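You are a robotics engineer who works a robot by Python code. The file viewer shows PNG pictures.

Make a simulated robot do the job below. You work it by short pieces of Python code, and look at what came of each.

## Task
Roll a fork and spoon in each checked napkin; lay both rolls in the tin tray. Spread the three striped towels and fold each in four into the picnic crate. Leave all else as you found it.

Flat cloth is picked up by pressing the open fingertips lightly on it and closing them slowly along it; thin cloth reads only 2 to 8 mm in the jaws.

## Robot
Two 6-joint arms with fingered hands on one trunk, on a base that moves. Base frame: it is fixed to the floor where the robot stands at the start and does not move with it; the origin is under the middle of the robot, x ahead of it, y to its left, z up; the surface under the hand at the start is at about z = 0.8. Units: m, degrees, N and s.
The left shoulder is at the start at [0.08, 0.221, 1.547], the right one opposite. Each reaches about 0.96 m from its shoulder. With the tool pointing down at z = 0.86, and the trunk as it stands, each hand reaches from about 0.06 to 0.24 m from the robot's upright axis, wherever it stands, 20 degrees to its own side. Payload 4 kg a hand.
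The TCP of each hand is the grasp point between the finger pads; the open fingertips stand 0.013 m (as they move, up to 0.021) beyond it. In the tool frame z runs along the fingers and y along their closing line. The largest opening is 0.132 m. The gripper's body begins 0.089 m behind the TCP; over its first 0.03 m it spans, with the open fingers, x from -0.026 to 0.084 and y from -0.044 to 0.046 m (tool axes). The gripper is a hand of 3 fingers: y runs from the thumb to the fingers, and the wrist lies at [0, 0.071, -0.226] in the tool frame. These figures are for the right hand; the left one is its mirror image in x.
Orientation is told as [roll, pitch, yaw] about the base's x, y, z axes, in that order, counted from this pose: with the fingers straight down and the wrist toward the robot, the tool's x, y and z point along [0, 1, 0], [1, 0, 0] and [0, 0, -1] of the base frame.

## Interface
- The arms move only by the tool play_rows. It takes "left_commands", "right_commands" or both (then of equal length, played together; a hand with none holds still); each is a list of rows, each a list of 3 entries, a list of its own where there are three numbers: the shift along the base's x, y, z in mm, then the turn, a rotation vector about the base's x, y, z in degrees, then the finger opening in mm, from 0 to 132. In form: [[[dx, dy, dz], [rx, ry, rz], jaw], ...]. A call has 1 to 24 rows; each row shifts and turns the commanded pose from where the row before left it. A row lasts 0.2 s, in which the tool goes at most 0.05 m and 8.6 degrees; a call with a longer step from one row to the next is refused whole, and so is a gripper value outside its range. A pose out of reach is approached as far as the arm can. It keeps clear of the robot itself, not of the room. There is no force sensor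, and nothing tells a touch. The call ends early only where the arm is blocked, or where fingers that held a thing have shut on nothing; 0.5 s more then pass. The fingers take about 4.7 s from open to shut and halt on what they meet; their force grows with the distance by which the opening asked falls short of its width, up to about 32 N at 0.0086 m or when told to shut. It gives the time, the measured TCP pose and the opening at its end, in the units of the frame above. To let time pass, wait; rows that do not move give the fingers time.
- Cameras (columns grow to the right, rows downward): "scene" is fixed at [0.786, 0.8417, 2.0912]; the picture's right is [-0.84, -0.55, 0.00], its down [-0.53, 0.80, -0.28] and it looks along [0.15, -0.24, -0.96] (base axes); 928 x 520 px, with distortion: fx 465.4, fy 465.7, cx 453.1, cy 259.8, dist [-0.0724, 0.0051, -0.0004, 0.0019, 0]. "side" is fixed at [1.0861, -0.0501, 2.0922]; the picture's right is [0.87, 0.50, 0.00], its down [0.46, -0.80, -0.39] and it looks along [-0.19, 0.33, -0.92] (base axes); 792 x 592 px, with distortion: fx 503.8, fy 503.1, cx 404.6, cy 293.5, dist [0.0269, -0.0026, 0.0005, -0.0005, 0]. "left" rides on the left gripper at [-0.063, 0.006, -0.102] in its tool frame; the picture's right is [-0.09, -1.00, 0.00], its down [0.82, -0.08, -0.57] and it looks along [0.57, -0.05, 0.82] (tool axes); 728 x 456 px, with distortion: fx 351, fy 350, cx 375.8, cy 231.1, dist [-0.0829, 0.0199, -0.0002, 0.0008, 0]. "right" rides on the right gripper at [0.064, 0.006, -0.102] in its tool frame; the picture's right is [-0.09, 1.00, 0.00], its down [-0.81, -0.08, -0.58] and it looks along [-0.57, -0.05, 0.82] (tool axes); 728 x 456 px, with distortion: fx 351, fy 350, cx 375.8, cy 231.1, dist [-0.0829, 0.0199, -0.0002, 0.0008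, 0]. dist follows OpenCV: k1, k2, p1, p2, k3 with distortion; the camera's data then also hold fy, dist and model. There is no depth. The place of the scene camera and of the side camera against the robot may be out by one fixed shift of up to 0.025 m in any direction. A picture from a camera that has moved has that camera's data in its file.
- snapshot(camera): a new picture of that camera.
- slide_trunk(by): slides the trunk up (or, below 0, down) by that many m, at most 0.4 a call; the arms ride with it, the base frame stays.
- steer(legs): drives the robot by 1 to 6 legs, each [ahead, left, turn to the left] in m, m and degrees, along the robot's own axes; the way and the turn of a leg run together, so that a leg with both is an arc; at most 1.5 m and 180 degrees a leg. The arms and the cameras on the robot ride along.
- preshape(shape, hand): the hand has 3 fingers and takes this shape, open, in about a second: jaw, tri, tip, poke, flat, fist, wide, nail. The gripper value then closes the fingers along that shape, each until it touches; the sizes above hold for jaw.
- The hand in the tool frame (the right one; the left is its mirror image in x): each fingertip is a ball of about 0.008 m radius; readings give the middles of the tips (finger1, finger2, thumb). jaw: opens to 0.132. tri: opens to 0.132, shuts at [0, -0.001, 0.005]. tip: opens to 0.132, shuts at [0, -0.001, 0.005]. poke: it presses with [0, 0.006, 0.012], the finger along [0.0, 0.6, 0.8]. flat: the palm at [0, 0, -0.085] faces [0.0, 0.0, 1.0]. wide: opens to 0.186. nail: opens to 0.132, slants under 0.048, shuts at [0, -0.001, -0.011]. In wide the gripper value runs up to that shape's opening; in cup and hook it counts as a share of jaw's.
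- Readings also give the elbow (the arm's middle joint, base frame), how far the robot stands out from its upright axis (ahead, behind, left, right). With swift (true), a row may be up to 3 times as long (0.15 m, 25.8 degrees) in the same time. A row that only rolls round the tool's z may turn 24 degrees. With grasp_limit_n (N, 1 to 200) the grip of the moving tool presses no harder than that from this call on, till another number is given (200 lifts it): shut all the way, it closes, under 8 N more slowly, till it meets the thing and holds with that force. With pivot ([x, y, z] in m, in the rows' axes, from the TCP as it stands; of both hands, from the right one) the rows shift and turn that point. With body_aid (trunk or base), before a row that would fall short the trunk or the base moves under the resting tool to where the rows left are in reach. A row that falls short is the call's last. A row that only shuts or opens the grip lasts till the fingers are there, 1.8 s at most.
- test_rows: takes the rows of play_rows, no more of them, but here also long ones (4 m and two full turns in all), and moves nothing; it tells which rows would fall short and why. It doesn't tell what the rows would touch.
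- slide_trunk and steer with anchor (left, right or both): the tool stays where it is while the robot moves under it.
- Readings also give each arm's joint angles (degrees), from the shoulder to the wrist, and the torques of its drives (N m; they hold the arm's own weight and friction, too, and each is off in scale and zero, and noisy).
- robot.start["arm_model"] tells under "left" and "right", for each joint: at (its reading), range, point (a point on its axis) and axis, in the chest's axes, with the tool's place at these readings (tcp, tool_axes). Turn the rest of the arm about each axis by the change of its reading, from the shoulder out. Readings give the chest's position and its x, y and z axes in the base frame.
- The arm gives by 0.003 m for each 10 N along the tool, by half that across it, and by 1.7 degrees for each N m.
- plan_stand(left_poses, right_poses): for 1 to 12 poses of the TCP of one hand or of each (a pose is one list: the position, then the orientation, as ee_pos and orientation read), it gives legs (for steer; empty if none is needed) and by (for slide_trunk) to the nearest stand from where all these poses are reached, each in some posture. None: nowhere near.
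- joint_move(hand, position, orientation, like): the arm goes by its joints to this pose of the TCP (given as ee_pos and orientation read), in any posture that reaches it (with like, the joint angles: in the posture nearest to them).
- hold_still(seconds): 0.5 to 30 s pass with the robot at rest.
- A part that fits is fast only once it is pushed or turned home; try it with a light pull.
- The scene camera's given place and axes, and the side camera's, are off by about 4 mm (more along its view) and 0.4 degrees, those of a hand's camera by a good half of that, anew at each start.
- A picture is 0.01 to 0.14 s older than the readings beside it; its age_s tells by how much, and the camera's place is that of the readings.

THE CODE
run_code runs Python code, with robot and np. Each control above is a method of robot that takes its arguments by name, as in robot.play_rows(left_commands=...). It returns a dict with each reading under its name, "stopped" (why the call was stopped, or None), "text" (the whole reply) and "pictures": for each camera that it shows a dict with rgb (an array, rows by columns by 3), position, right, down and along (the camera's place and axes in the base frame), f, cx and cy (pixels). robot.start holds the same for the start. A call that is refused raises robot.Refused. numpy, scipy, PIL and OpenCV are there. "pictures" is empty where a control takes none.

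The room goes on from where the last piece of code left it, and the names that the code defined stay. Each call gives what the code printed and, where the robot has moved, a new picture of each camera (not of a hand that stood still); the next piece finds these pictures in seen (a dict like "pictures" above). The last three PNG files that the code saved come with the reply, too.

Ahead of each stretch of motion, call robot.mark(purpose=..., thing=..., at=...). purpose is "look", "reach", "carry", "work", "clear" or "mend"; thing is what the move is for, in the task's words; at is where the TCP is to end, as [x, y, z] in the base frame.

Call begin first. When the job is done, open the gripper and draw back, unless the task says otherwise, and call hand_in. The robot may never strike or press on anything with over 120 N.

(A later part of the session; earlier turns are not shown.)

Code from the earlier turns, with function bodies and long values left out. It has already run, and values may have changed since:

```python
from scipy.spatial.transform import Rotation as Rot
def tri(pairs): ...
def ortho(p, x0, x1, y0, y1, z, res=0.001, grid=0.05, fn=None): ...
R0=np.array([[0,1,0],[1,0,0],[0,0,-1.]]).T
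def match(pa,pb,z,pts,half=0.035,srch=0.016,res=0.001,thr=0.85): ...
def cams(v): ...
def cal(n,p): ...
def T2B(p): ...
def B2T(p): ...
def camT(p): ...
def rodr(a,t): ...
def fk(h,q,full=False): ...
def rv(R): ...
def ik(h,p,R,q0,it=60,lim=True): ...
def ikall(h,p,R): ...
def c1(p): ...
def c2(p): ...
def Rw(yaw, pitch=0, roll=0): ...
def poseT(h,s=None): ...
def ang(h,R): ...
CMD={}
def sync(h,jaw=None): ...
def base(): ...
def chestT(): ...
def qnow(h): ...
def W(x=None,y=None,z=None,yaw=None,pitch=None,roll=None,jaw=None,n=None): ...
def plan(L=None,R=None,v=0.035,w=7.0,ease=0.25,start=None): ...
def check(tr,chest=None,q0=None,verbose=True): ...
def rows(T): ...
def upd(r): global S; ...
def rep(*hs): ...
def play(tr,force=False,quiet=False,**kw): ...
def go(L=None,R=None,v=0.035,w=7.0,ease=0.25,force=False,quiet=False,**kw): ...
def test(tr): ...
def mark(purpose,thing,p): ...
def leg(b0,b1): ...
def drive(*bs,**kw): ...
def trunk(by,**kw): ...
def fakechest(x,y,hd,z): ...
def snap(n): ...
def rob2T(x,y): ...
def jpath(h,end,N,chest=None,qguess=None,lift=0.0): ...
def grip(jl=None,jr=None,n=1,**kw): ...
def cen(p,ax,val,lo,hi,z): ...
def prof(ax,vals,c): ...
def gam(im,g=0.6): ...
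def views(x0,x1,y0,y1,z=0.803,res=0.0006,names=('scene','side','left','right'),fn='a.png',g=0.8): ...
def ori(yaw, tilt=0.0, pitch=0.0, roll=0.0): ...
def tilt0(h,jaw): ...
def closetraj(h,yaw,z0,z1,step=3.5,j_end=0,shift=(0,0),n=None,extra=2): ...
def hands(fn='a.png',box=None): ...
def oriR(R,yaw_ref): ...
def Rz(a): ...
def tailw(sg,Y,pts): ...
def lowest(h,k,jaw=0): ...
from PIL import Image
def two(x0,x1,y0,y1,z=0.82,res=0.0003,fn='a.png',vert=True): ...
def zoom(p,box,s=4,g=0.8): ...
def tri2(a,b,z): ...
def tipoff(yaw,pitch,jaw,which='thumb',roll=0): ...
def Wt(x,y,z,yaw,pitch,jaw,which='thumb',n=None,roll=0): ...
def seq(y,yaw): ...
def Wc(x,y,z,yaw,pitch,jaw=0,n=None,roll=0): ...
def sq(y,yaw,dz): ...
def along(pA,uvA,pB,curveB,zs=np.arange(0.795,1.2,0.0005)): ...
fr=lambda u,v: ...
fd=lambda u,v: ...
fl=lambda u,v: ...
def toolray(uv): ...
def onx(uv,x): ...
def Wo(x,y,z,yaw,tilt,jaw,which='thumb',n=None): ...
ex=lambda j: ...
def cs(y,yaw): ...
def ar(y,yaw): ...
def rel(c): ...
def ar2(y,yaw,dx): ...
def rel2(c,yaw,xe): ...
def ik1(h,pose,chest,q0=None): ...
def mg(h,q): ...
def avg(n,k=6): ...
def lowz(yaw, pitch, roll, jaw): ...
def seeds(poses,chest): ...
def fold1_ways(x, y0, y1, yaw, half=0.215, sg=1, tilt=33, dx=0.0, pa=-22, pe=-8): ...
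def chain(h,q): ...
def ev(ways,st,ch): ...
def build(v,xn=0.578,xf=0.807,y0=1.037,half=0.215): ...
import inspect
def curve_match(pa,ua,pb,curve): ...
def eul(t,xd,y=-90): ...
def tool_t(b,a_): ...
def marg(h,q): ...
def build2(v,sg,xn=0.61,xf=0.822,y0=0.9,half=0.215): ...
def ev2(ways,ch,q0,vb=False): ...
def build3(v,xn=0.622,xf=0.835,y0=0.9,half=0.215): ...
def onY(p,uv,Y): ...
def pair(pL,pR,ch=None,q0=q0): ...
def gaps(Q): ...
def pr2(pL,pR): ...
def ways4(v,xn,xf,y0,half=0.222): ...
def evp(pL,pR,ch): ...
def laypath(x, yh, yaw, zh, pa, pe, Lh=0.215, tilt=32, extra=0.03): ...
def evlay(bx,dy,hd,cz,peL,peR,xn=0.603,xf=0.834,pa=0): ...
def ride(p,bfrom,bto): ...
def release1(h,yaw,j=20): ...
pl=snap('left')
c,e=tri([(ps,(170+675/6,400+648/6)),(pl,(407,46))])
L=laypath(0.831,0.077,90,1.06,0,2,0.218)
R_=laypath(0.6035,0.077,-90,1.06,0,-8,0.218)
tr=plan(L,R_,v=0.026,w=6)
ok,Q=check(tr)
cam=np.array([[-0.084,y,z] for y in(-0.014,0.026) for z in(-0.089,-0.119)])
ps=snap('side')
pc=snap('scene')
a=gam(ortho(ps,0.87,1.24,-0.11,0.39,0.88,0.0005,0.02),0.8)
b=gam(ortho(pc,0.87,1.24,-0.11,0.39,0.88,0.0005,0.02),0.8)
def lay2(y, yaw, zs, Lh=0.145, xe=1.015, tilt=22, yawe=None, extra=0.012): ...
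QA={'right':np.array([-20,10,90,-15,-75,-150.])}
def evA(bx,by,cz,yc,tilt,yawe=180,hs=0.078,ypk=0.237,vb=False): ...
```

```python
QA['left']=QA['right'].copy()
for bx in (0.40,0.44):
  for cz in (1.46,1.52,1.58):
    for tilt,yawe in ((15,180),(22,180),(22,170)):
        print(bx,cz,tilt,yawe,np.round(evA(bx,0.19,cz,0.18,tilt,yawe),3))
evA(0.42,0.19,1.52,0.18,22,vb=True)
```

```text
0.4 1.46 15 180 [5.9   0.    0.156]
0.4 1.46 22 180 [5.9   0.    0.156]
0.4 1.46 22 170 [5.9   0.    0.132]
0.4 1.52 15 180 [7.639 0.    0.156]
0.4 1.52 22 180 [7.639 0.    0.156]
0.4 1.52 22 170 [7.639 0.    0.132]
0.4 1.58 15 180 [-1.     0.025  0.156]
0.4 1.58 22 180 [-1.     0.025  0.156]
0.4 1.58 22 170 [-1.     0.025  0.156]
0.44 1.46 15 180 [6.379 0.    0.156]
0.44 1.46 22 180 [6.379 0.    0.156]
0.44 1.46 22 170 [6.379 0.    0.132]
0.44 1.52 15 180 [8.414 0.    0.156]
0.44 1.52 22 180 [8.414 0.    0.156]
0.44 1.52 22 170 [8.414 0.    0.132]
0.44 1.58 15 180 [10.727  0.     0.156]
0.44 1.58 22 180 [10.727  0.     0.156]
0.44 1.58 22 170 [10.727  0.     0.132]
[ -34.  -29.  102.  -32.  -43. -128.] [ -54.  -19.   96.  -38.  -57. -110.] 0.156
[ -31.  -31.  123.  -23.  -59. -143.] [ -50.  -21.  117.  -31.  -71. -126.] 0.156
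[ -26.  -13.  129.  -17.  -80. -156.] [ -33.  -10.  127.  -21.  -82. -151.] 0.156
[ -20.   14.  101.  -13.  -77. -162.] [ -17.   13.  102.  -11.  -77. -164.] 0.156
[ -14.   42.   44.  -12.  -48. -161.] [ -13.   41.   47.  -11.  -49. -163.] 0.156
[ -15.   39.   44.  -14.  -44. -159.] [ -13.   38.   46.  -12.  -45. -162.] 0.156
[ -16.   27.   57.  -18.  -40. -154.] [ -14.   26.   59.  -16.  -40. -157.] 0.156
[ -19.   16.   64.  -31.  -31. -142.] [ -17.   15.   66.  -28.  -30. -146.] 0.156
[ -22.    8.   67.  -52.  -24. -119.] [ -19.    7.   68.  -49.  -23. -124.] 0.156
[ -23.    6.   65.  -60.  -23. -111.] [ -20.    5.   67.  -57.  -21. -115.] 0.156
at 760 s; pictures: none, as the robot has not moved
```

```python
BA=np.array([0.44,0.195,0.]);b0=base();chA=fakechest(*BA,1.58)
hov={'left':np.array([0.711,0.313,0.885,-180,0,0,50.]),'right':np.array([0.711,0.157,0.885,180,0,0,50.])}
qE={h:ik1(h,hov[h],chA,QA[h])[0] for h in hov};print(qE)
trR=plan(release1('left',90),release1('right',-90),v=0.025,w=6.5,ease=0.1);ok,Q=check(trR);print(gaps(Q).round(3))
cp,cR=chestT()
def jtraj(h,qa,qe,N,y0,j0,j1,bulge=np.zeros(6),pw=None):
    uu=(np.arange(N)+.5)/N;vel=np.minimum(1,np.minimum(uu,1-uu)/0.125);tt=np.r_[0,np.cumsum(vel)];tt/=tt[-1];T=[];Qs=[];y=y0
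    for u in tt:
        uv=np.full(6,u) if pw is None else np.array([f(u) for f in pw])
        q=qa+(qe-qa)*uv+np.array(bulge)*np.sin(np.pi*u);p,R=fk(h,q);a=Rot.from_matrix(cR@R@R0.T).as_euler('zyx',degrees=True);a[0]+=360*np.round((y-a[0])/360);y=a[0]
        T.append(np.r_[cp+cR@p,a,j0+(j1-j0)*u]);Qs.append(q)
    return np.array(T),np.array(Qs)
fast=lambda u:1-(1-u)**2
lin=lambda u:u
for bl,br in (([0]*6,[0]*6),([10,0,15,0,0,0],[20,0,15,0,0,0]),([15,0,15,0,0,0],[35,0,15,0,0,0])):
    TL,QL=jtraj('left',Q['left'][-1],qE['left'],24,90,20,50,bl);TR,QR=jtraj('right',Q['right'][-1],qE['right'],24,-90,20,50,br)
    print(gaps({'left':QL,'right':QR}).round(2));print('zL',TL[:,2].round(2));print('zR',TR[:,2].round(2))
print(TL[::3].round(2));print(TR[::3].round(2))
```

```text
{'left': array([ -40.75457062,  -31.2782316 ,  105.38425751,  -34.54896534,
        -47.39832167, -121.48274894]), 'right': array([ -57.17158672,  -22.43987203,  100.27317312,  -38.43511156,
        -59.95918242, -108.36841713])}
left 9 rows err 0.0001 margin [76.0, 69.0, 36.0, 97.0, 24.0, 107.0] maxstep 15.0 end [28.0, 3.0, 63.0, 59.0, -90.0, 65.0]
right 9 rows err 0.0001 margin [28.0, 76.0, 44.0, 160.0, 59.0, 24.0] maxstep 15.0 end [-77.0, 10.0, 65.0, 4.0, -56.0, 145.0]
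arm gap (axes) 0.124
[0.167 0.164 0.162 0.161 0.161 0.161 0.16  0.155 0.147 0.124]
[0.12 0.12 0.12 0.12 0.12 0.12 0.1  0.08 0.06 0.05 0.04 0.04 0.04 0.04
 0.04 0.03 0.03 0.03 0.03 0.02 0.04 0.09 0.12 0.15 0.16]
zL [0.86 0.85 0.85 0.84 0.83 0.83 0.83 0.83 0.84 0.84 0.85 0.85 0.85 0.86
 0.86 0.86 0.86 0.86 0.86 0.86 0.87 0.87 0.88 0.88 0.88]
zR [0.86 0.86 0.86 0.86 0.87 0.88 0.89 0.89 0.9  0.91 0.92 0.92 0.92 0.92
 0.91 0.91 0.9  0.9  0.89 0.88 0.88 0.88 0.88 0.88 0.88]
[0.12 0.12 0.12 0.12 0.11 0.1  0.09 0.08 0.07 0.06 0.06 0.06 0.06 0.05
 0.05 0.05 0.03 0.02 0.01 0.02 0.04 0.08 0.12 0.15 0.16]
zL [0.86 0.86 0.86 0.86 0.87 0.88 0.89 0.91 0.92 0.94 0.95 0.96 0.97 0.97
 0.97 0.96 0.95 0.94 0.93 0.92 0.9  0.89 0.89 0.88 0.88]
zR [0.86 0.86 0.87 0.88 0.9  0.93 0.95 0.98 1.   1.02 1.04 1.05 1.05 1.05
 1.04 1.03 1.01 0.99 0.97 0.94 0.92 0.9  0.89 0.89 0.88]
[0.12 0.12 0.12 0.12 0.11 0.12 0.12 0.12 0.12 0.13 0.13 0.14 0.14 0.14
 0.15 0.14 0.11 0.09 0.08 0.07 0.08 0.1  0.13 0.15 0.16]
zL [0.86 0.86 0.86 0.86 0.87 0.88 0.89 0.91 0.92 0.94 0.95 0.96 0.97 0.97
 0.97 0.96 0.95 0.94 0.93 0.92 0.9  0.89 0.89 0.88 0.88]
zR [0.86 0.86 0.87 0.88 0.9  0.93 0.95 0.98 1.   1.02 1.04 1.05 1.05 1.05
 1.04 1.03 1.01 0.99 0.97 0.94 0.92 0.9  0.89 0.89 0.88]
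[[ 8.3000e-01  3.5000e-01  8.6000e-01  9.0000e+01  2.0000e+00 -2.2000e+01
   2.0000e+01]
 [ 8.6000e-01  3.7000e-01  8.6000e-01  7.6850e+01 -9.9000e+00 -1.5070e+01
   2.2140e+01]
 [ 9.1000e-01  3.8000e-01  8.9000e-01  4.7620e+01 -3.3330e+01 -1.0000e+01
   2.6430e+01]
 [ 9.2000e-01  3.5000e-01  9.4000e-01  3.9300e+00 -4.8990e+01 -2.2370e+01
   3.0710e+01]
 [ 9.0000e-01  3.0000e-01  9.7000e-01 -5.1030e+01 -4.5330e+01 -4.5200e+01
   3.5000e+01]
 [ 8.3000e-01  2.4000e-01  9.6000e-01 -9.3160e+01 -2.5880e+01 -5.0120e+01
   3.9290e+01]
 [ 7.3000e-01  2.2000e-01  9.3000e-01 -1.3037e+02 -4.6600e+00 -3.7590e+01
   4.3570e+01]
 [ 6.6000e-01  2.5000e-01  8.9000e-01 -1.7336e+02  4.2200e+00 -1.2990e+01
   4.7860e+01]
 [ 6.4000e-01  2.8000e-01  8.8000e-01 -1.9586e+02  1.0000e-01 -6.0000e-02
   5.0000e+01]]
[[ 6.0000e-01  3.5000e-01  8.6000e-01 -9.0000e+01 -8.0000e+00 -2.2000e+01
   2.0000e+01]
 [ 7.0000e-01  3.1000e-01  8.8000e-01 -8.5770e+01 -2.0380e+01 -2.2860e+01
   2.2140e+01]
 [ 8.4000e-01  2.0000e-01  9.5000e-01 -7.7200e+01 -4.3890e+01 -3.0580e+01
   2.6430e+01]
 [ 9.0000e-01  1.1000e-01  1.0200e+00 -6.1610e+01 -6.3910e+01 -3.9190e+01
   3.0710e+01]
 [ 9.0000e-01  9.0000e-02  1.0500e+00  1.8700e+00 -7.6750e+01 -4.8200e+00
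   3.5000e+01]
 [ 8.5000e-01  1.2000e-01  1.0300e+00  7.8210e+01 -6.0490e+01  3.9640e+01
   3.9290e+01]
 [ 7.6000e-01  1.6000e-01  9.7000e-01  1.1074e+02 -3.1920e+01  3.4340e+01
   4.3570e+01]
 [ 6.5000e-01  1.6000e-01  9.0000e-01  1.4418e+02 -6.6000e+00  1.4510e+01
   4.7860e+01]
 [ 6.0000e-01  1.3000e-01  8.8000e-01  1.6414e+02  1.0000e-01 -6.0000e-02
   5.0000e+01]]
at 760 s; pictures: none, as the robot has not moved
```

```python
src=inspect.getsource(plan).replace('def plan(','def planS(').replace('>8.45','>22').replace('>0.049','>0.07');exec(src)
def back(p):
    x,y,d_=ride(p,BA,b0);return W(x,y,p[2],p[3]+d_,p[4],p[5],p[6])
st={h:trR[h][-1] for h in trR}
L=[W(0.82,0.385,0.895,62,-6,-10,28),W(0.76,0.42,0.925,-10,-22,0,36),W(0.70,0.39,0.92,-105,-10,0,44),back(hov['left'])]
R_=[W(0.615,0.23,0.89,-78,-10,-6,28),W(0.64,0.07,0.925,-5,-26,0,36),W(0.62,0.05,0.92,85,-10,0,44),back(hov['right'])]
trS=planS(L,R_,v=0.045,w=15,ease=0.2,start=st)
ok,QS=check(trS,q0={h:Q[h][-1] for h in Q});print(gaps(QS).round(3))
for h in QS: print(h);print(QS[h][::2].round().astype(int))
```

```text
left 23 rows err 0.0001 margin [66.0, 34.0, 38.0, 105.0, 7.0, 50.0] maxstep 12.0 end [-41.0, -31.0, 105.0, -34.0, -48.0, -122.0]
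right 23 rows err 0.0001 margin [30.0, 43.0, 40.0, 121.0, 8.0, 27.0] maxstep 19.0 end [-56.0, -23.0, 100.0, -38.0, -59.0, -109.0]
arm gap (axes) 0.124
[0.124 0.132 0.163 0.186 0.205 0.225 0.228 0.229 0.233 0.238 0.242 0.252
 0.269 0.251 0.23  0.215 0.207 0.2   0.192 0.184 0.175 0.165 0.158 0.156]
left
[[  28    3   63   59  -90   65]
 [  27    1   71   54  -94   63]
 [  25   -3   83   42 -102   51]
 [  22   -9   94   26 -108   30]
 [  16  -16  104    6 -107    7]
 [   8  -20  107  -12 -105  -12]
 [  -2  -23  108  -26 -103  -29]
 [ -12  -25  108  -37  -97  -48]
 [ -20  -29  109  -44  -88  -66]
 [ -29  -32  109  -46  -76  -81]
 [ -37  -32  108  -44  -62  -99]
 [ -40  -31  106  -36  -49 -119]]
right
[[ -77   10   65    4  -56  145]
 [ -71    0   79   11  -56  135]
 [ -55  -13   95   28  -63  105]
 [ -39  -18  102   31  -81   70]
 [ -29  -20  106   17  -96   34]
 [ -32  -20  107    0 -102   11]
 [ -37  -18  105  -16 -107  -11]
 [ -41  -18  104  -29 -106  -36]
 [ -44  -20  104  -39  -97  -58]
 [ -48  -22  104  -43  -85  -76]
 [ -53  -23  103  -42  -72  -93]
 [ -56  -23  101  -39  -61 -107]]
at 760 s; pictures: none, as the robot has not moved
```

```python
mark('clear','orange striped towel',trR['left'][-1][:3])
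play(trR,quiet=True)
mark('reach','orange striped towel',[0.711,0.313,0.813])
play(trS,quiet=True,swift=True)
r=drive(tuple(BA));print(r['stopped']);rep()
views(0.52,0.92,0.06,0.42,0.805,0.0005,fn='a.png')
```

```text
None
left T [0.7114, 0.3126, 0.885] [-180.1, -0.1, -0.0] err mm [0.0, 0.0, 0.0] grip 0.0472 tips [[-0.0117, 0.0335, 0.0061], [0.0124, 0.0312, 0.006], [-0.0003, -0.0327, 0.0043]] q [-41.0, -31.0, 106.0, -35.0, -48.0, -121.0] tau [0.96, -2.2, 0.14, 6.11, -0.13, 0.4, 0.08]
right T [0.7103, 0.1565, 0.8852] [180.0, 0.1, -0.2] err mm [0.0, 0.0, 0.0] grip 0.0488 tips [[0.0124, 0.0315, 0.0063], [-0.0123, 0.0328, 0.0051], [-0.0007, -0.0338, 0.0045]] q [-57.0, -23.0, 101.0, -39.0, -60.0, -108.0] tau [-0.67, -4.26, 1.18, 9.04, -0.22, 0.33, -0.21]
base [0.4399, 0.1928, 0.4] chest z 1.5799 t 771.5
at 771 s; pictures: scene, right, left, side, a.png
```

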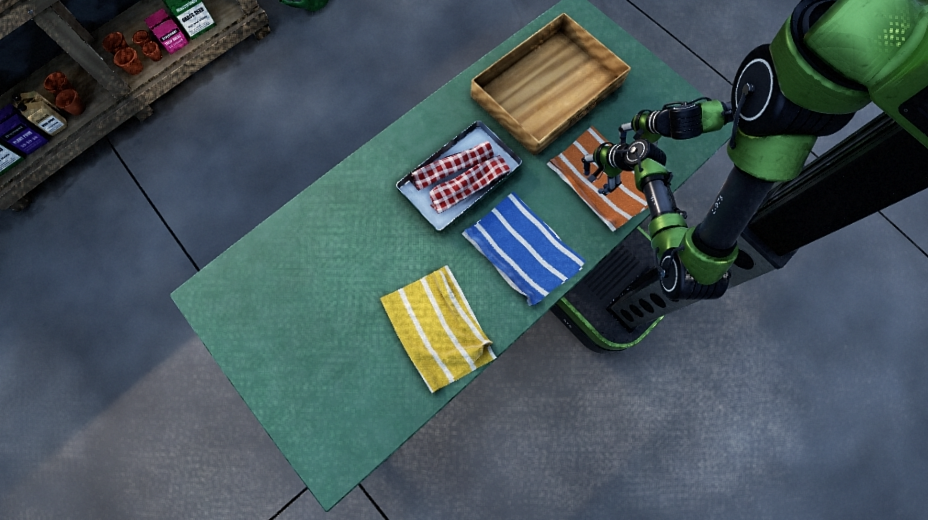

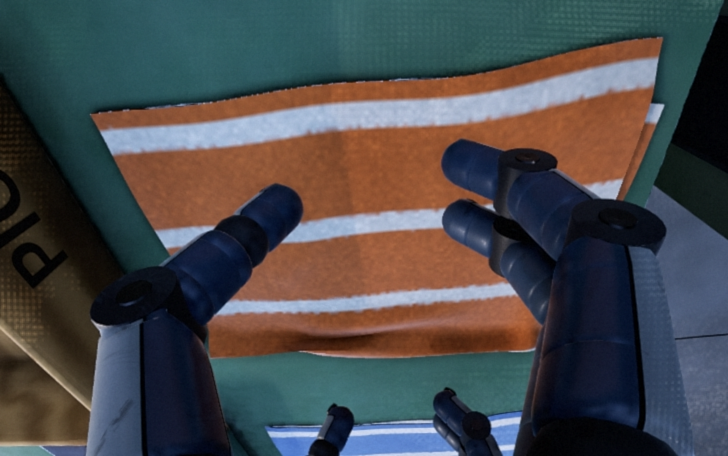

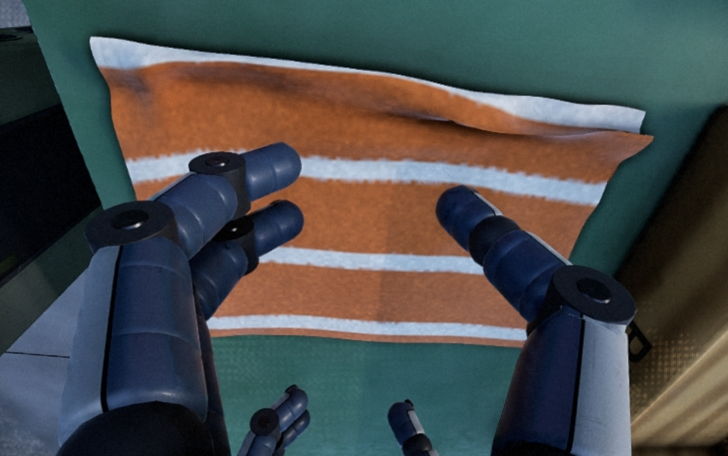

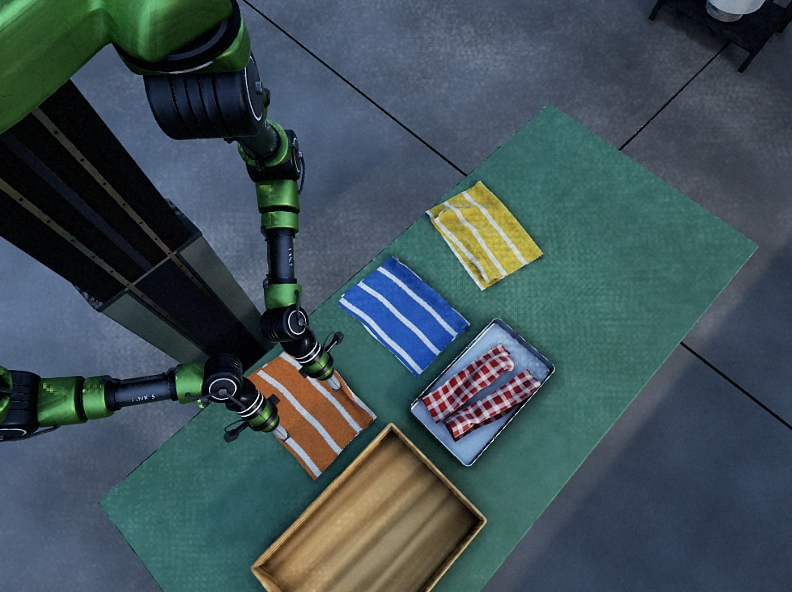

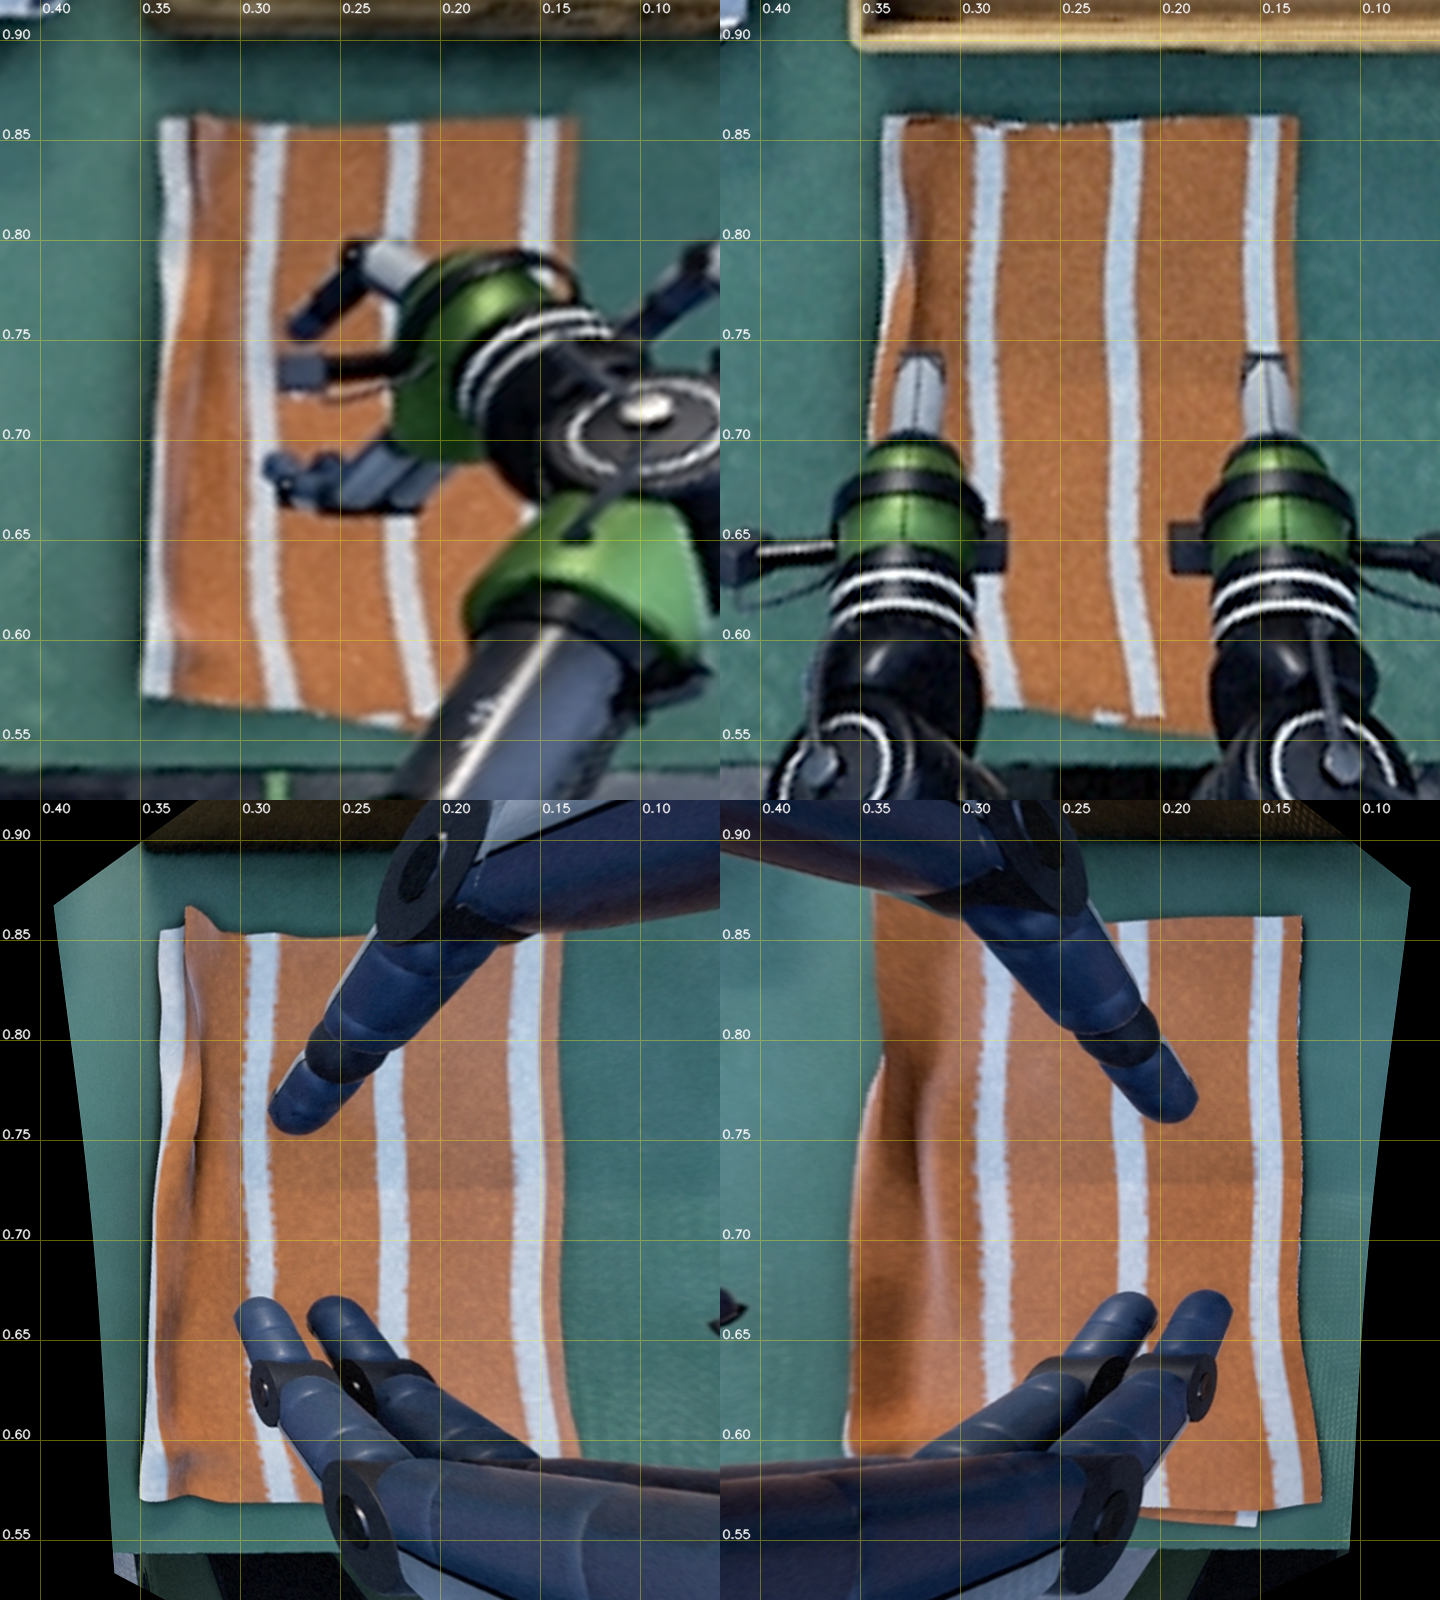

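```python
J=56
def pinch2(pl_,pr_,yl=-180,yr=180,J=56,z0=0.8122):
    go([W(*pl_,0.828,yl,0,0,J,n=3),W(*pl_,z0,**ori(yl,tilt0('left',J)),n=2)],[W(*pr_,0.828,yr,0,0,J),W(*pr_,z0,**ori(yr,tilt0('right',J)),n=2)],v=0.025,quiet=True)
    rep()
    play({'left':closetraj('left',yl,z0,z0+0.001),'right':closetraj('right',yr,z0,z0+0.001)},quiet=True,grasp_limit_n=15)
    rep()
    Image.fromarray(np.hstack([zoom(snap('left'),(282,60,464,300),4,0.6),zoom(snap('right'),(282,60,464,300),4,0.6)])).save('b.png')
pinch2((0.712,0.305),(0.711,0.164))
two(0.52,0.92,0.06,0.42,0.805,0.0005,'a.png',False)
```

```text
left T [0.7112, 0.3045, 0.8155] [-180.0, 1.0, -0.1] err mm [-0.8, -0.5, 3.3] grip 0.055 tips [[-0.0115, 0.0351, 0.0055], [0.0116, 0.036, 0.0063], [-0.0006, -0.0368, 0.0042]] q [-42.0, -25.0, 89.0, -40.0, -40.0, -113.0] tau [1.05, -1.7, -0.19, 2.88, 0.35, 0.3, 0.31]
right T [0.7096, 0.1644, 0.8156] [180.1, 0.1, -0.2] err mm [-1.4, 0.4, 3.4] grip 0.0554 tips [[0.0115, 0.0353, 0.0049], [-0.0118, 0.0363, 0.005], [-0.0001, -0.0368, 0.0041]] q [-58.0, -17.0, 84.0, -44.0, -52.0, -99.0] tau [-0.73, -3.62, 2.09, 5.36, 0.22, 0.45, -0.2]
base [0.4397, 0.1929, 0.4] chest z 1.5802 t 773.2
left T [0.7111, 0.305, 0.8141] [-180.0, 3.7, -0.1] err mm [-0.9, 0.0, 0.9] grip 0.0109 tips [[-0.0123, 0.0099, 0.0045], [0.0121, 0.0092, 0.0047], [0.0006, -0.0082, 0.0014]] q [-40.0, -24.0, 89.0, -35.0, -41.0, -118.0] tau [0.67, -0.2, 0.28, 5.01, -0.26, 0.32, 0.14]
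right T [0.7098, 0.1643, 0.815] [180.1, 2.3, -0.0] err mm [-1.2, 0.3, 1.8] grip 0.0074 tips [[0.0121, 0.0084, 0.0036], [-0.0116, 0.0074, 0.0032], [-0.0001, -0.0064, 0.0015]] q [-56.0, -17.0, 84.0, -40.0, -52.0, -103.0] tau [-1.12, -4.5, 1.41, 7.95, -0.27, -0.06, -0.46]
base [0.4398, 0.1929, 0.4] chest z 1.58 t 778.3
at 778 s; pictures: scene, right, left, side, b.png, a.png
```

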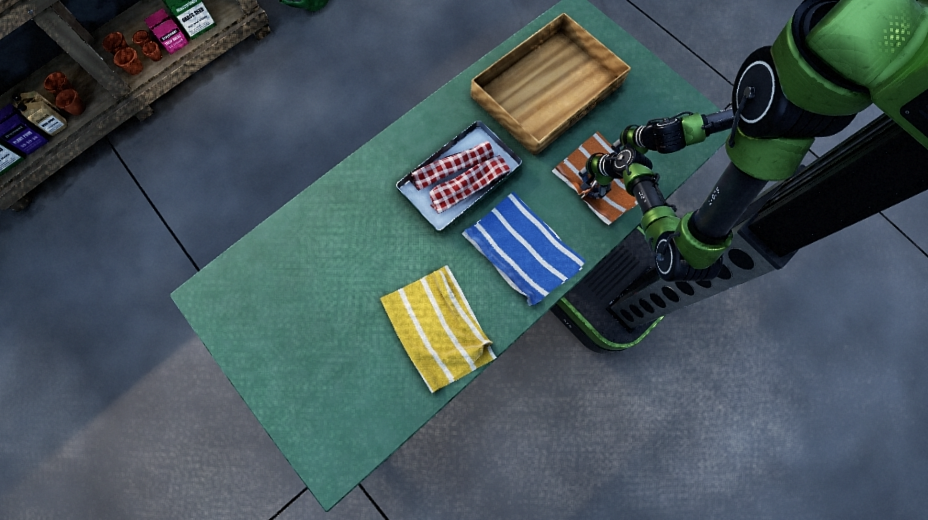

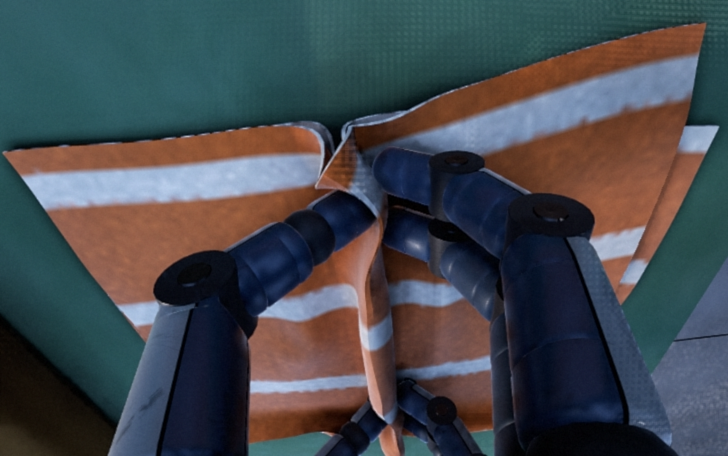

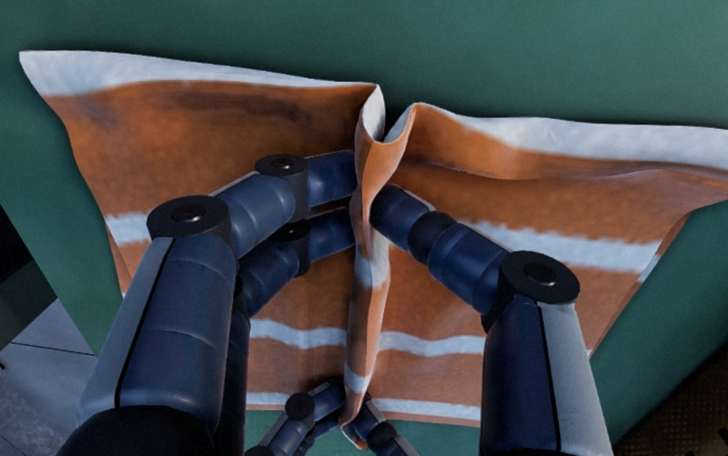

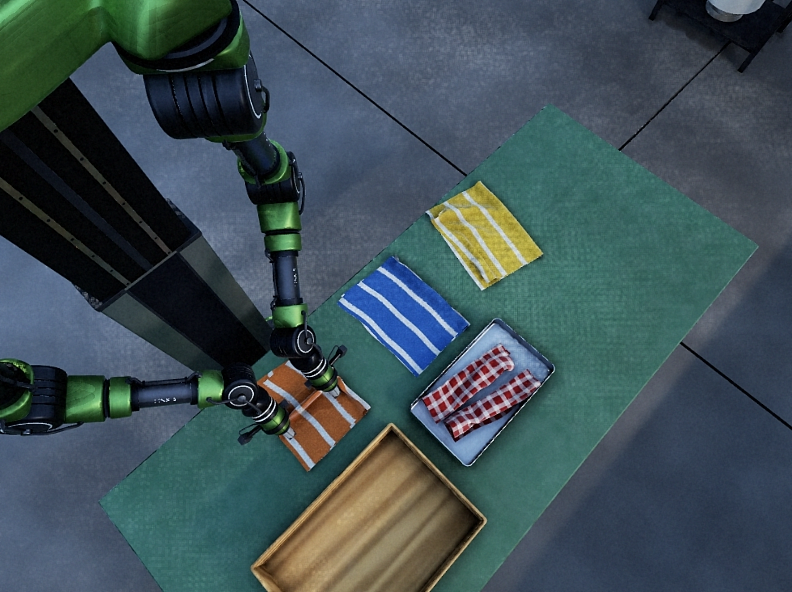

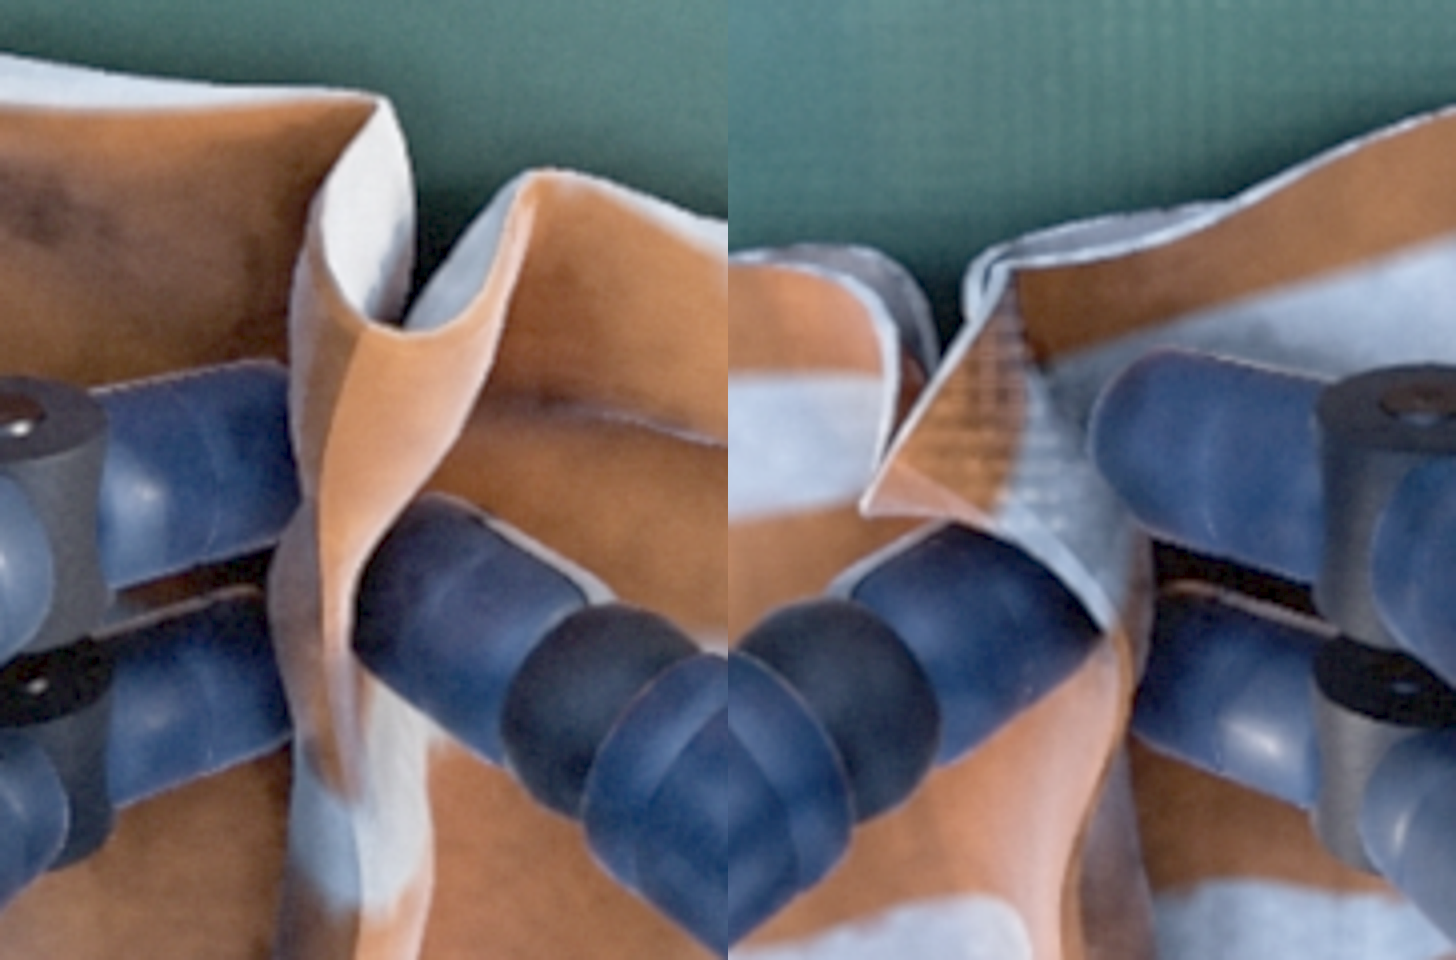

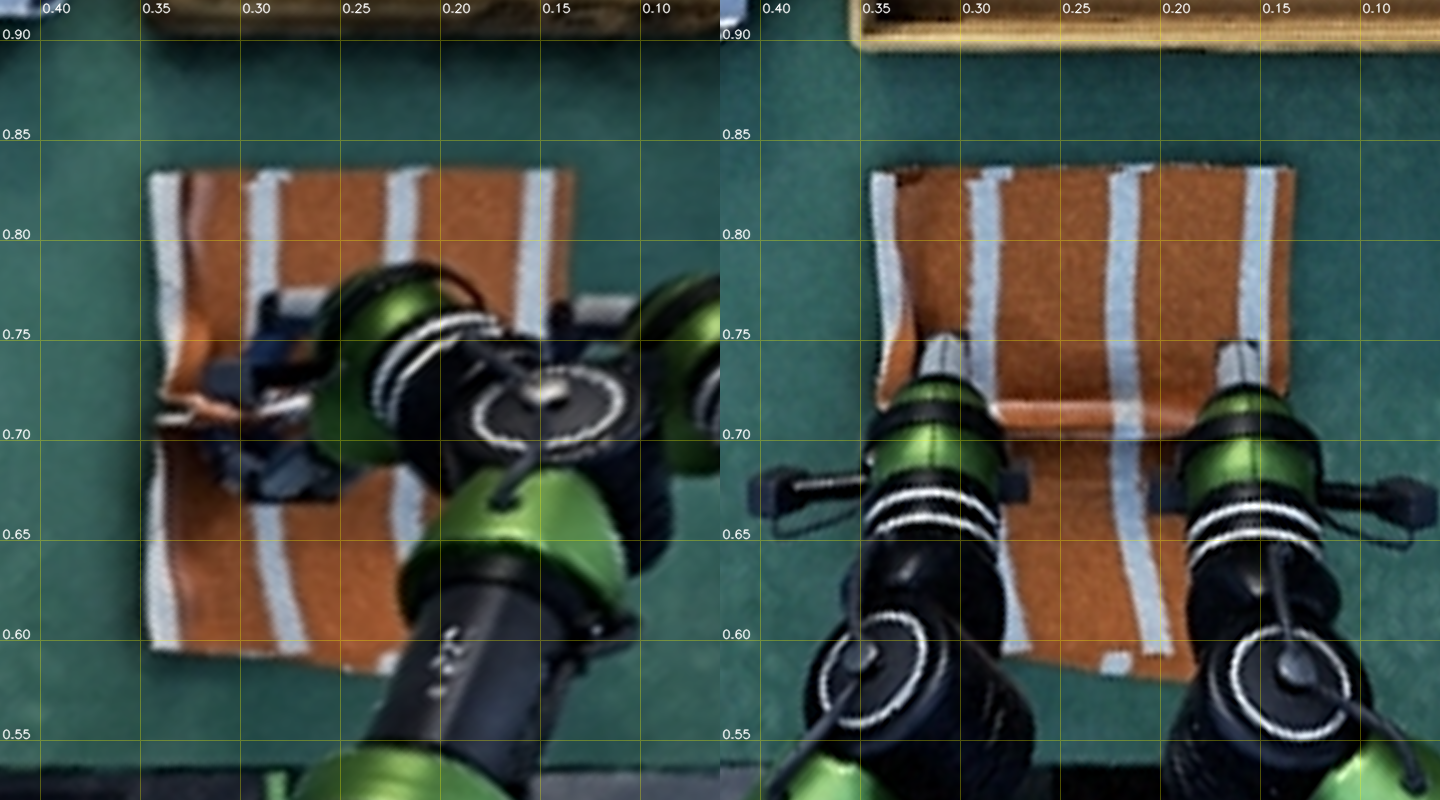

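```python
for h in CMD: CMD[h][6]=0
yc=0.19;hs=0.069
mark('carry','orange striped towel',[1.17,yc+hs,0.99])
L=[W(0.712,0.304,0.826,n=2),W(0.714,0.3035,0.90,-180,1,0),W(0.74,0.30,0.99,-180,0,0),W(0.82,0.285,1.055,-180,0,0)]
R_=[W(0.711,0.165,0.826),W(0.714,0.1655,0.90,180,1,0),W(0.74,0.162,0.99,180,0,0),W(0.82,0.147,1.055,180,0,0)]
go(L,R_,v=0.026,w=6,ease=0.25);rep()
ps=snap('side');pc=snap('scene');pl=snap('left');pr=snap('right')
Image.fromarray(np.hstack([zoom(ps,(240,370,400,520),6,0.7),zoom(pc,(540,50,690,200),6,0.7)])).save('b.png')
```

```text
left 15 rows err 0.0001 margin [66.0, 35.0, 21.0, 130.0, 42.0, 21.0] maxstep 6.0 end [-29.0, -16.0, 124.0, -19.0, -73.0, -151.0]
right 15 rows err 0.0001 margin [51.0, 44.0, 25.0, 124.0, 39.0, 28.0] maxstep 6.0 end [-36.0, -13.0, 122.0, -23.0, -76.0, -144.0]
arm gap (axes) 0.138
left T [0.8188, 0.2854, 1.0561] [-180.1, 0.0, -0.1] err mm [-1.2, 0.4, 1.1] grip 0.0105 tips [[-0.0123, 0.0099, 0.0045], [0.0121, 0.0092, 0.0047], [0.0006, -0.0082, 0.0014]] q [-30.0, -17.0, 126.0, -19.0, -73.0, -150.0] tau [1.78, 2.81, 0.46, 6.36, -0.15, 0.74, 0.13]
right T [0.8194, 0.1469, 1.0555] [180.1, -0.1, 0.0] err mm [-0.6, -0.1, 0.5] grip 0.0074 tips [[0.0121, 0.0084, 0.0036], [-0.0116, 0.0074, 0.0032], [0.0002, -0.0058, 0.0009]] q [-37.0, -14.0, 122.0, -24.0, -76.0, -144.0] tau [-0.83, -0.47, 1.25, 9.43, -0.12, 0.44, -0.24]
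base [0.4398, 0.1929, 0.4] chest z 1.58 t 781.9
at 783 s; pictures: scene, right, left, side, b.png
```

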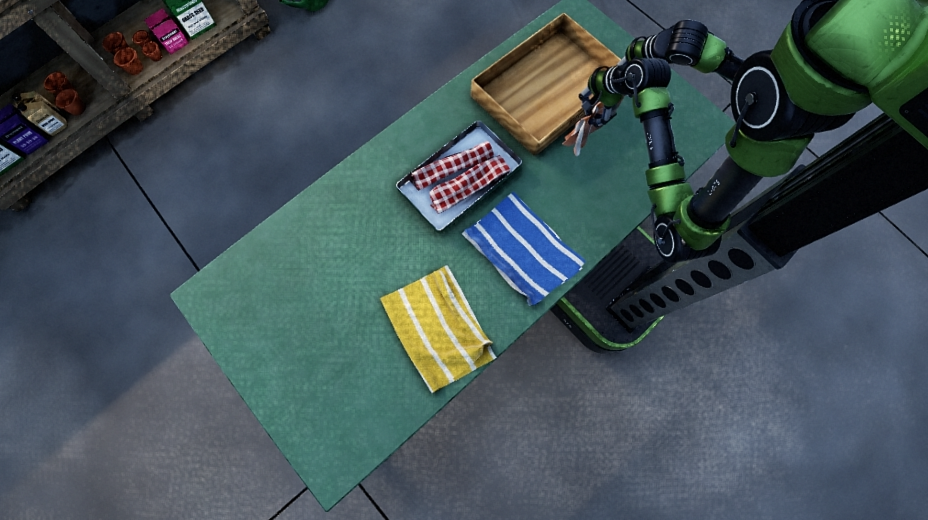

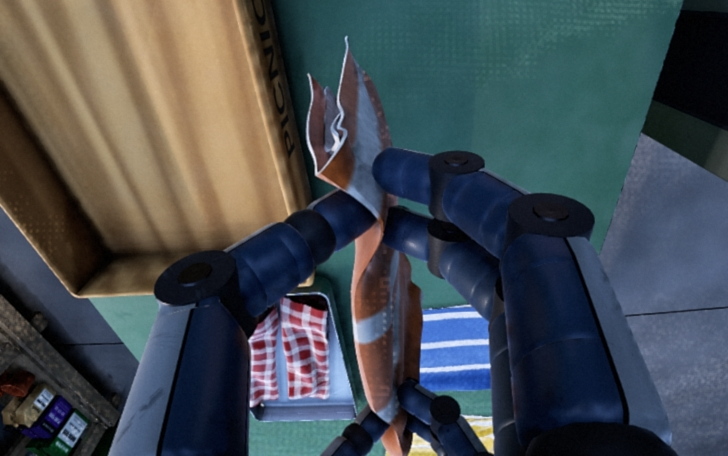

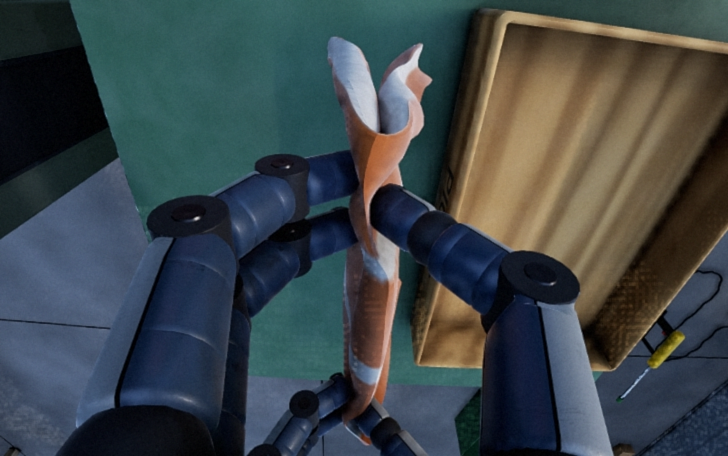

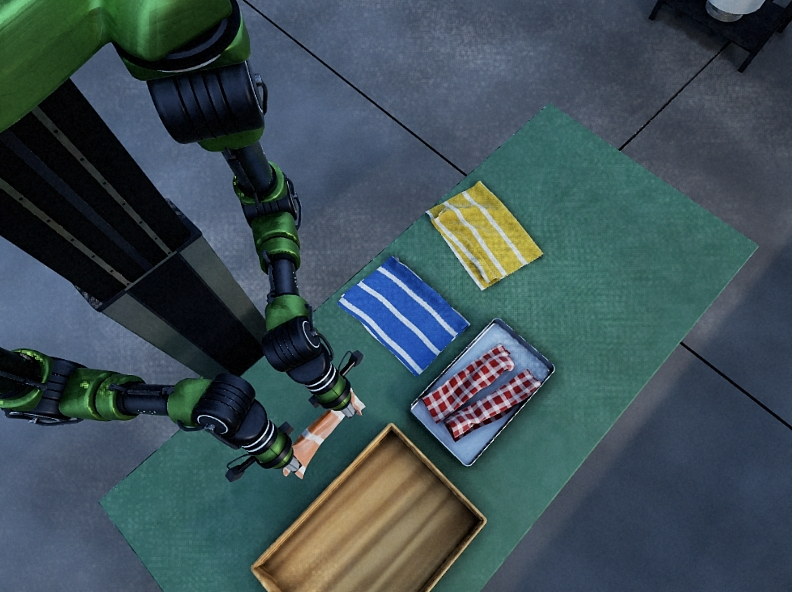

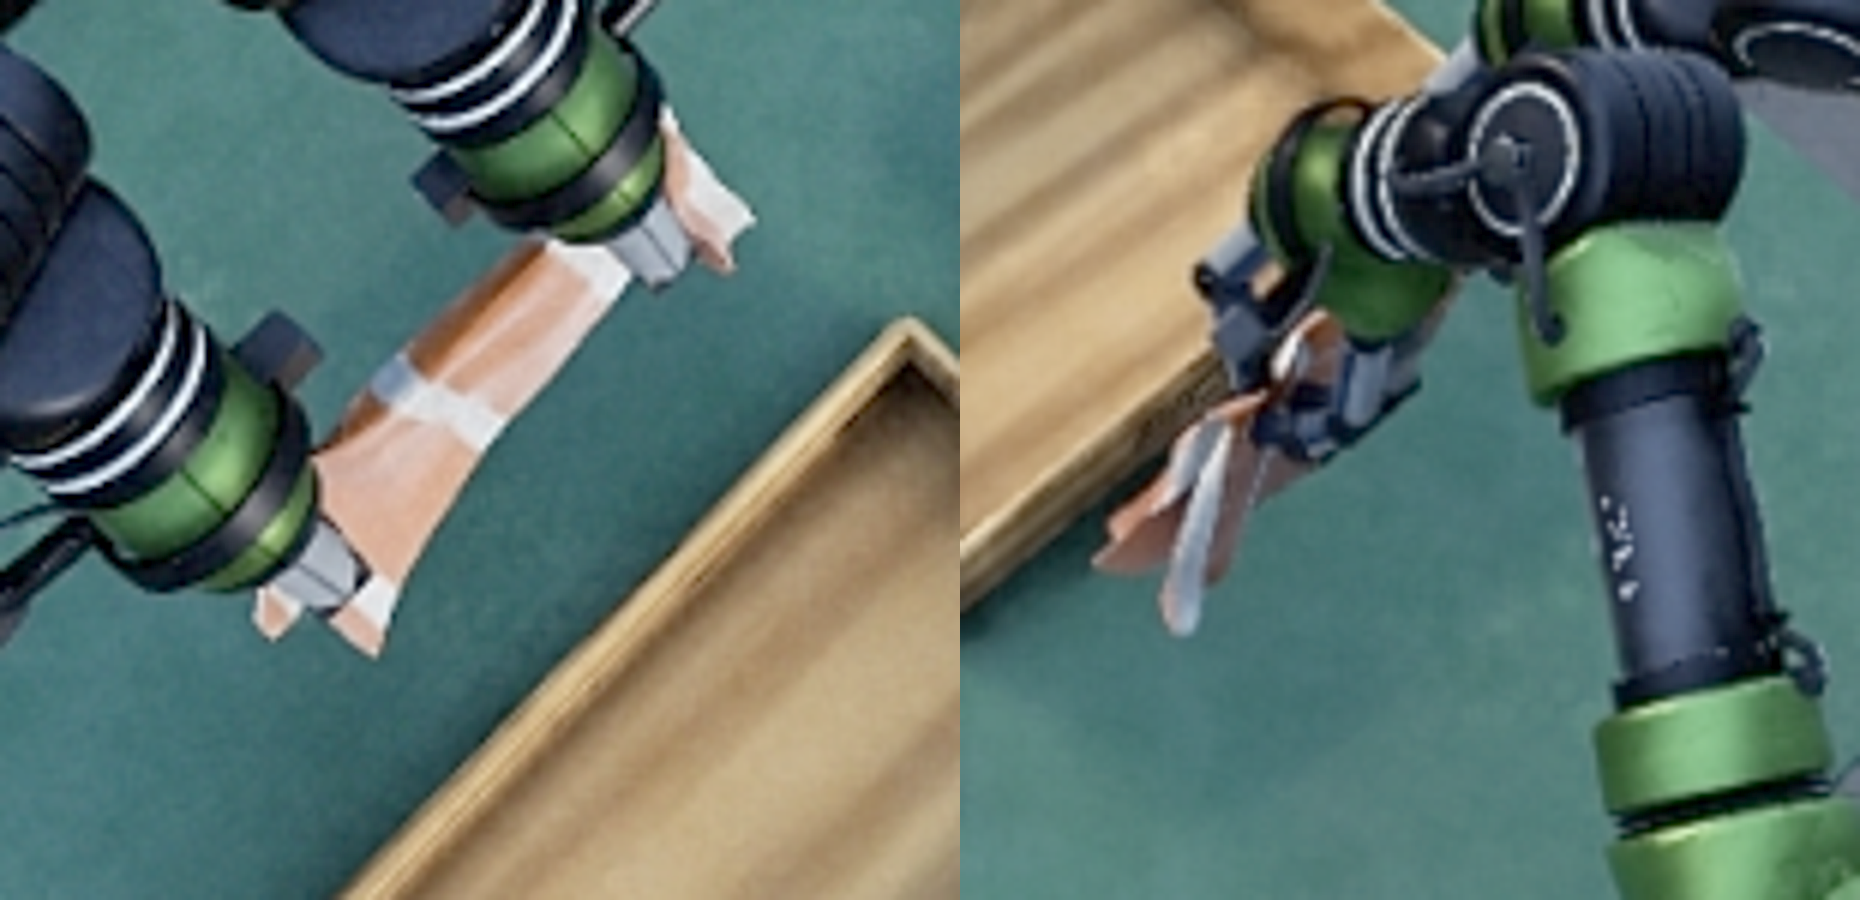

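```python
print('nearL',tri([(pl,(333,38)),(pc,(577.5,155.3))]))
print('farL',tri([(pl,(421,44)),(ps,(365.8,406.3))]))
print('farL2',tri([(pl,(431,79)),(ps,(362,415))]))
print('farR',tri([(pr,(308,73)),(ps,(303,479.5))]))
print('nearR',tri([(pr,(347,37)),(ps,(285.3,476.7))]))
```

```text
nearL (array([0.78932281, 0.3235043 , 0.9326736 ]), [0.0020095588955194818, 0.0020095588955194458])
farL (array([0.84430336, 0.32639955, 0.92187637]), [0.0016723730243146482, 0.0016723730243147386])
farL2 (array([0.85309992, 0.30702923, 0.92615173]), [0.0012911578421666322, 0.0012911578421668723])
farR (array([0.86117086, 0.12421184, 0.91668662]), [0.0007895168894620592, 0.0007895168894619227])
nearR (array([0.83222627, 0.10363359, 0.93305513]), [0.00015720158333187045, 0.000157201583331907])
at 783 s; pictures: none, as the robot has not moved
```

```python
def lay2(y,yaw,zs,xe=1.016,tilt=22,xh=1.15,Lh=0.139):
    zf=zs+0.016-lowz(yaw,-tilt,0,0);z0=zs+Lh
    return [W(0.98,y,1.05,yaw,0,0),W(xh-0.03,y,1.02,yaw,-4,0),W(xh,y,z0+0.022,yaw,-12,0),W(xh-0.012,y,z0-0.012,yaw,-18,0),W(xh-0.052,y,z0-0.034,yaw,-tilt,0),W(xe+0.04,y,z0-0.075,yaw,-tilt,0),W(xe+0.007,y,zf+0.01,yaw,-tilt,0),W(xe,y,zf,yaw,-tilt,0,n=2)]
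L=lay2(yc+hs,-180,0.806);R_=lay2(yc-hs,180,0.806)
tr=plan(L,R_,v=0.03,w=6,ease=0.2);ok,Q=check(tr);print(Q['left'][:,4].round(),L[-1])
assert ok
mark('carry','orange striped towel',L[-1]['v'][:3])
play(tr,quiet=True);rep()
views(0.88,1.24,0.02,0.38,0.812,0.0005,fn='a.png')
```

```text
left 23 rows err 0.0001 margin [78.0, 50.0, 23.0, 73.0, 42.0, 13.0] maxstep 15.0 end [-24.0, 11.0, 48.0, -91.0, -21.0, -77.0]
right 23 rows err 0.0001 margin [70.0, 53.0, 25.0, 73.0, 39.0, 11.0] maxstep 14.0 end [-23.0, 10.0, 50.0, -91.0, -20.0, -78.0]
arm gap (axes) 0.138
[-73. -73. -73. -73. -72. -72. -70. -69. -66. -63. -58. -54. -48. -37.
 -28. -22. -21. -21. -20. -20. -21. -21. -21. -21.] {'v': [1.016, 0.259, np.float64(0.8296327720201613), -180, -22, 0, None], 'n': 2}
left T [1.0153, 0.2586, 0.8307] [-179.9, -21.9, -0.1] err mm [-0.7, -0.4, 1.1] grip 0.0105 tips [[-0.0123, 0.0099, 0.0045], [0.0121, 0.0093, 0.004], [0.0006, -0.0082, 0.0014]] q [-25.0, 10.0, 51.0, -88.0, -22.0, -80.0] tau [1.47, 10.73, -0.31, 4.57, -0.25, -0.04, 0.18]
right T [1.0152, 0.121, 0.8302] [179.9, -21.9, -0.1] err mm [-0.8, -0.0, 0.6] grip 0.0074 tips [[0.0121, 0.0084, 0.0036], [-0.0116, 0.0074, 0.0032], [0.0003, -0.0075, 0.0009]] q [-23.0, 9.0, 52.0, -88.0, -21.0, -80.0] tau [-0.86, 4.02, 1.92, 7.48, -0.3, 0.11, -0.43]
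base [0.4398, 0.1929, 0.4] chest z 1.58 t 787.8
at 788 s; pictures: scene, right, left, side, a.png
```

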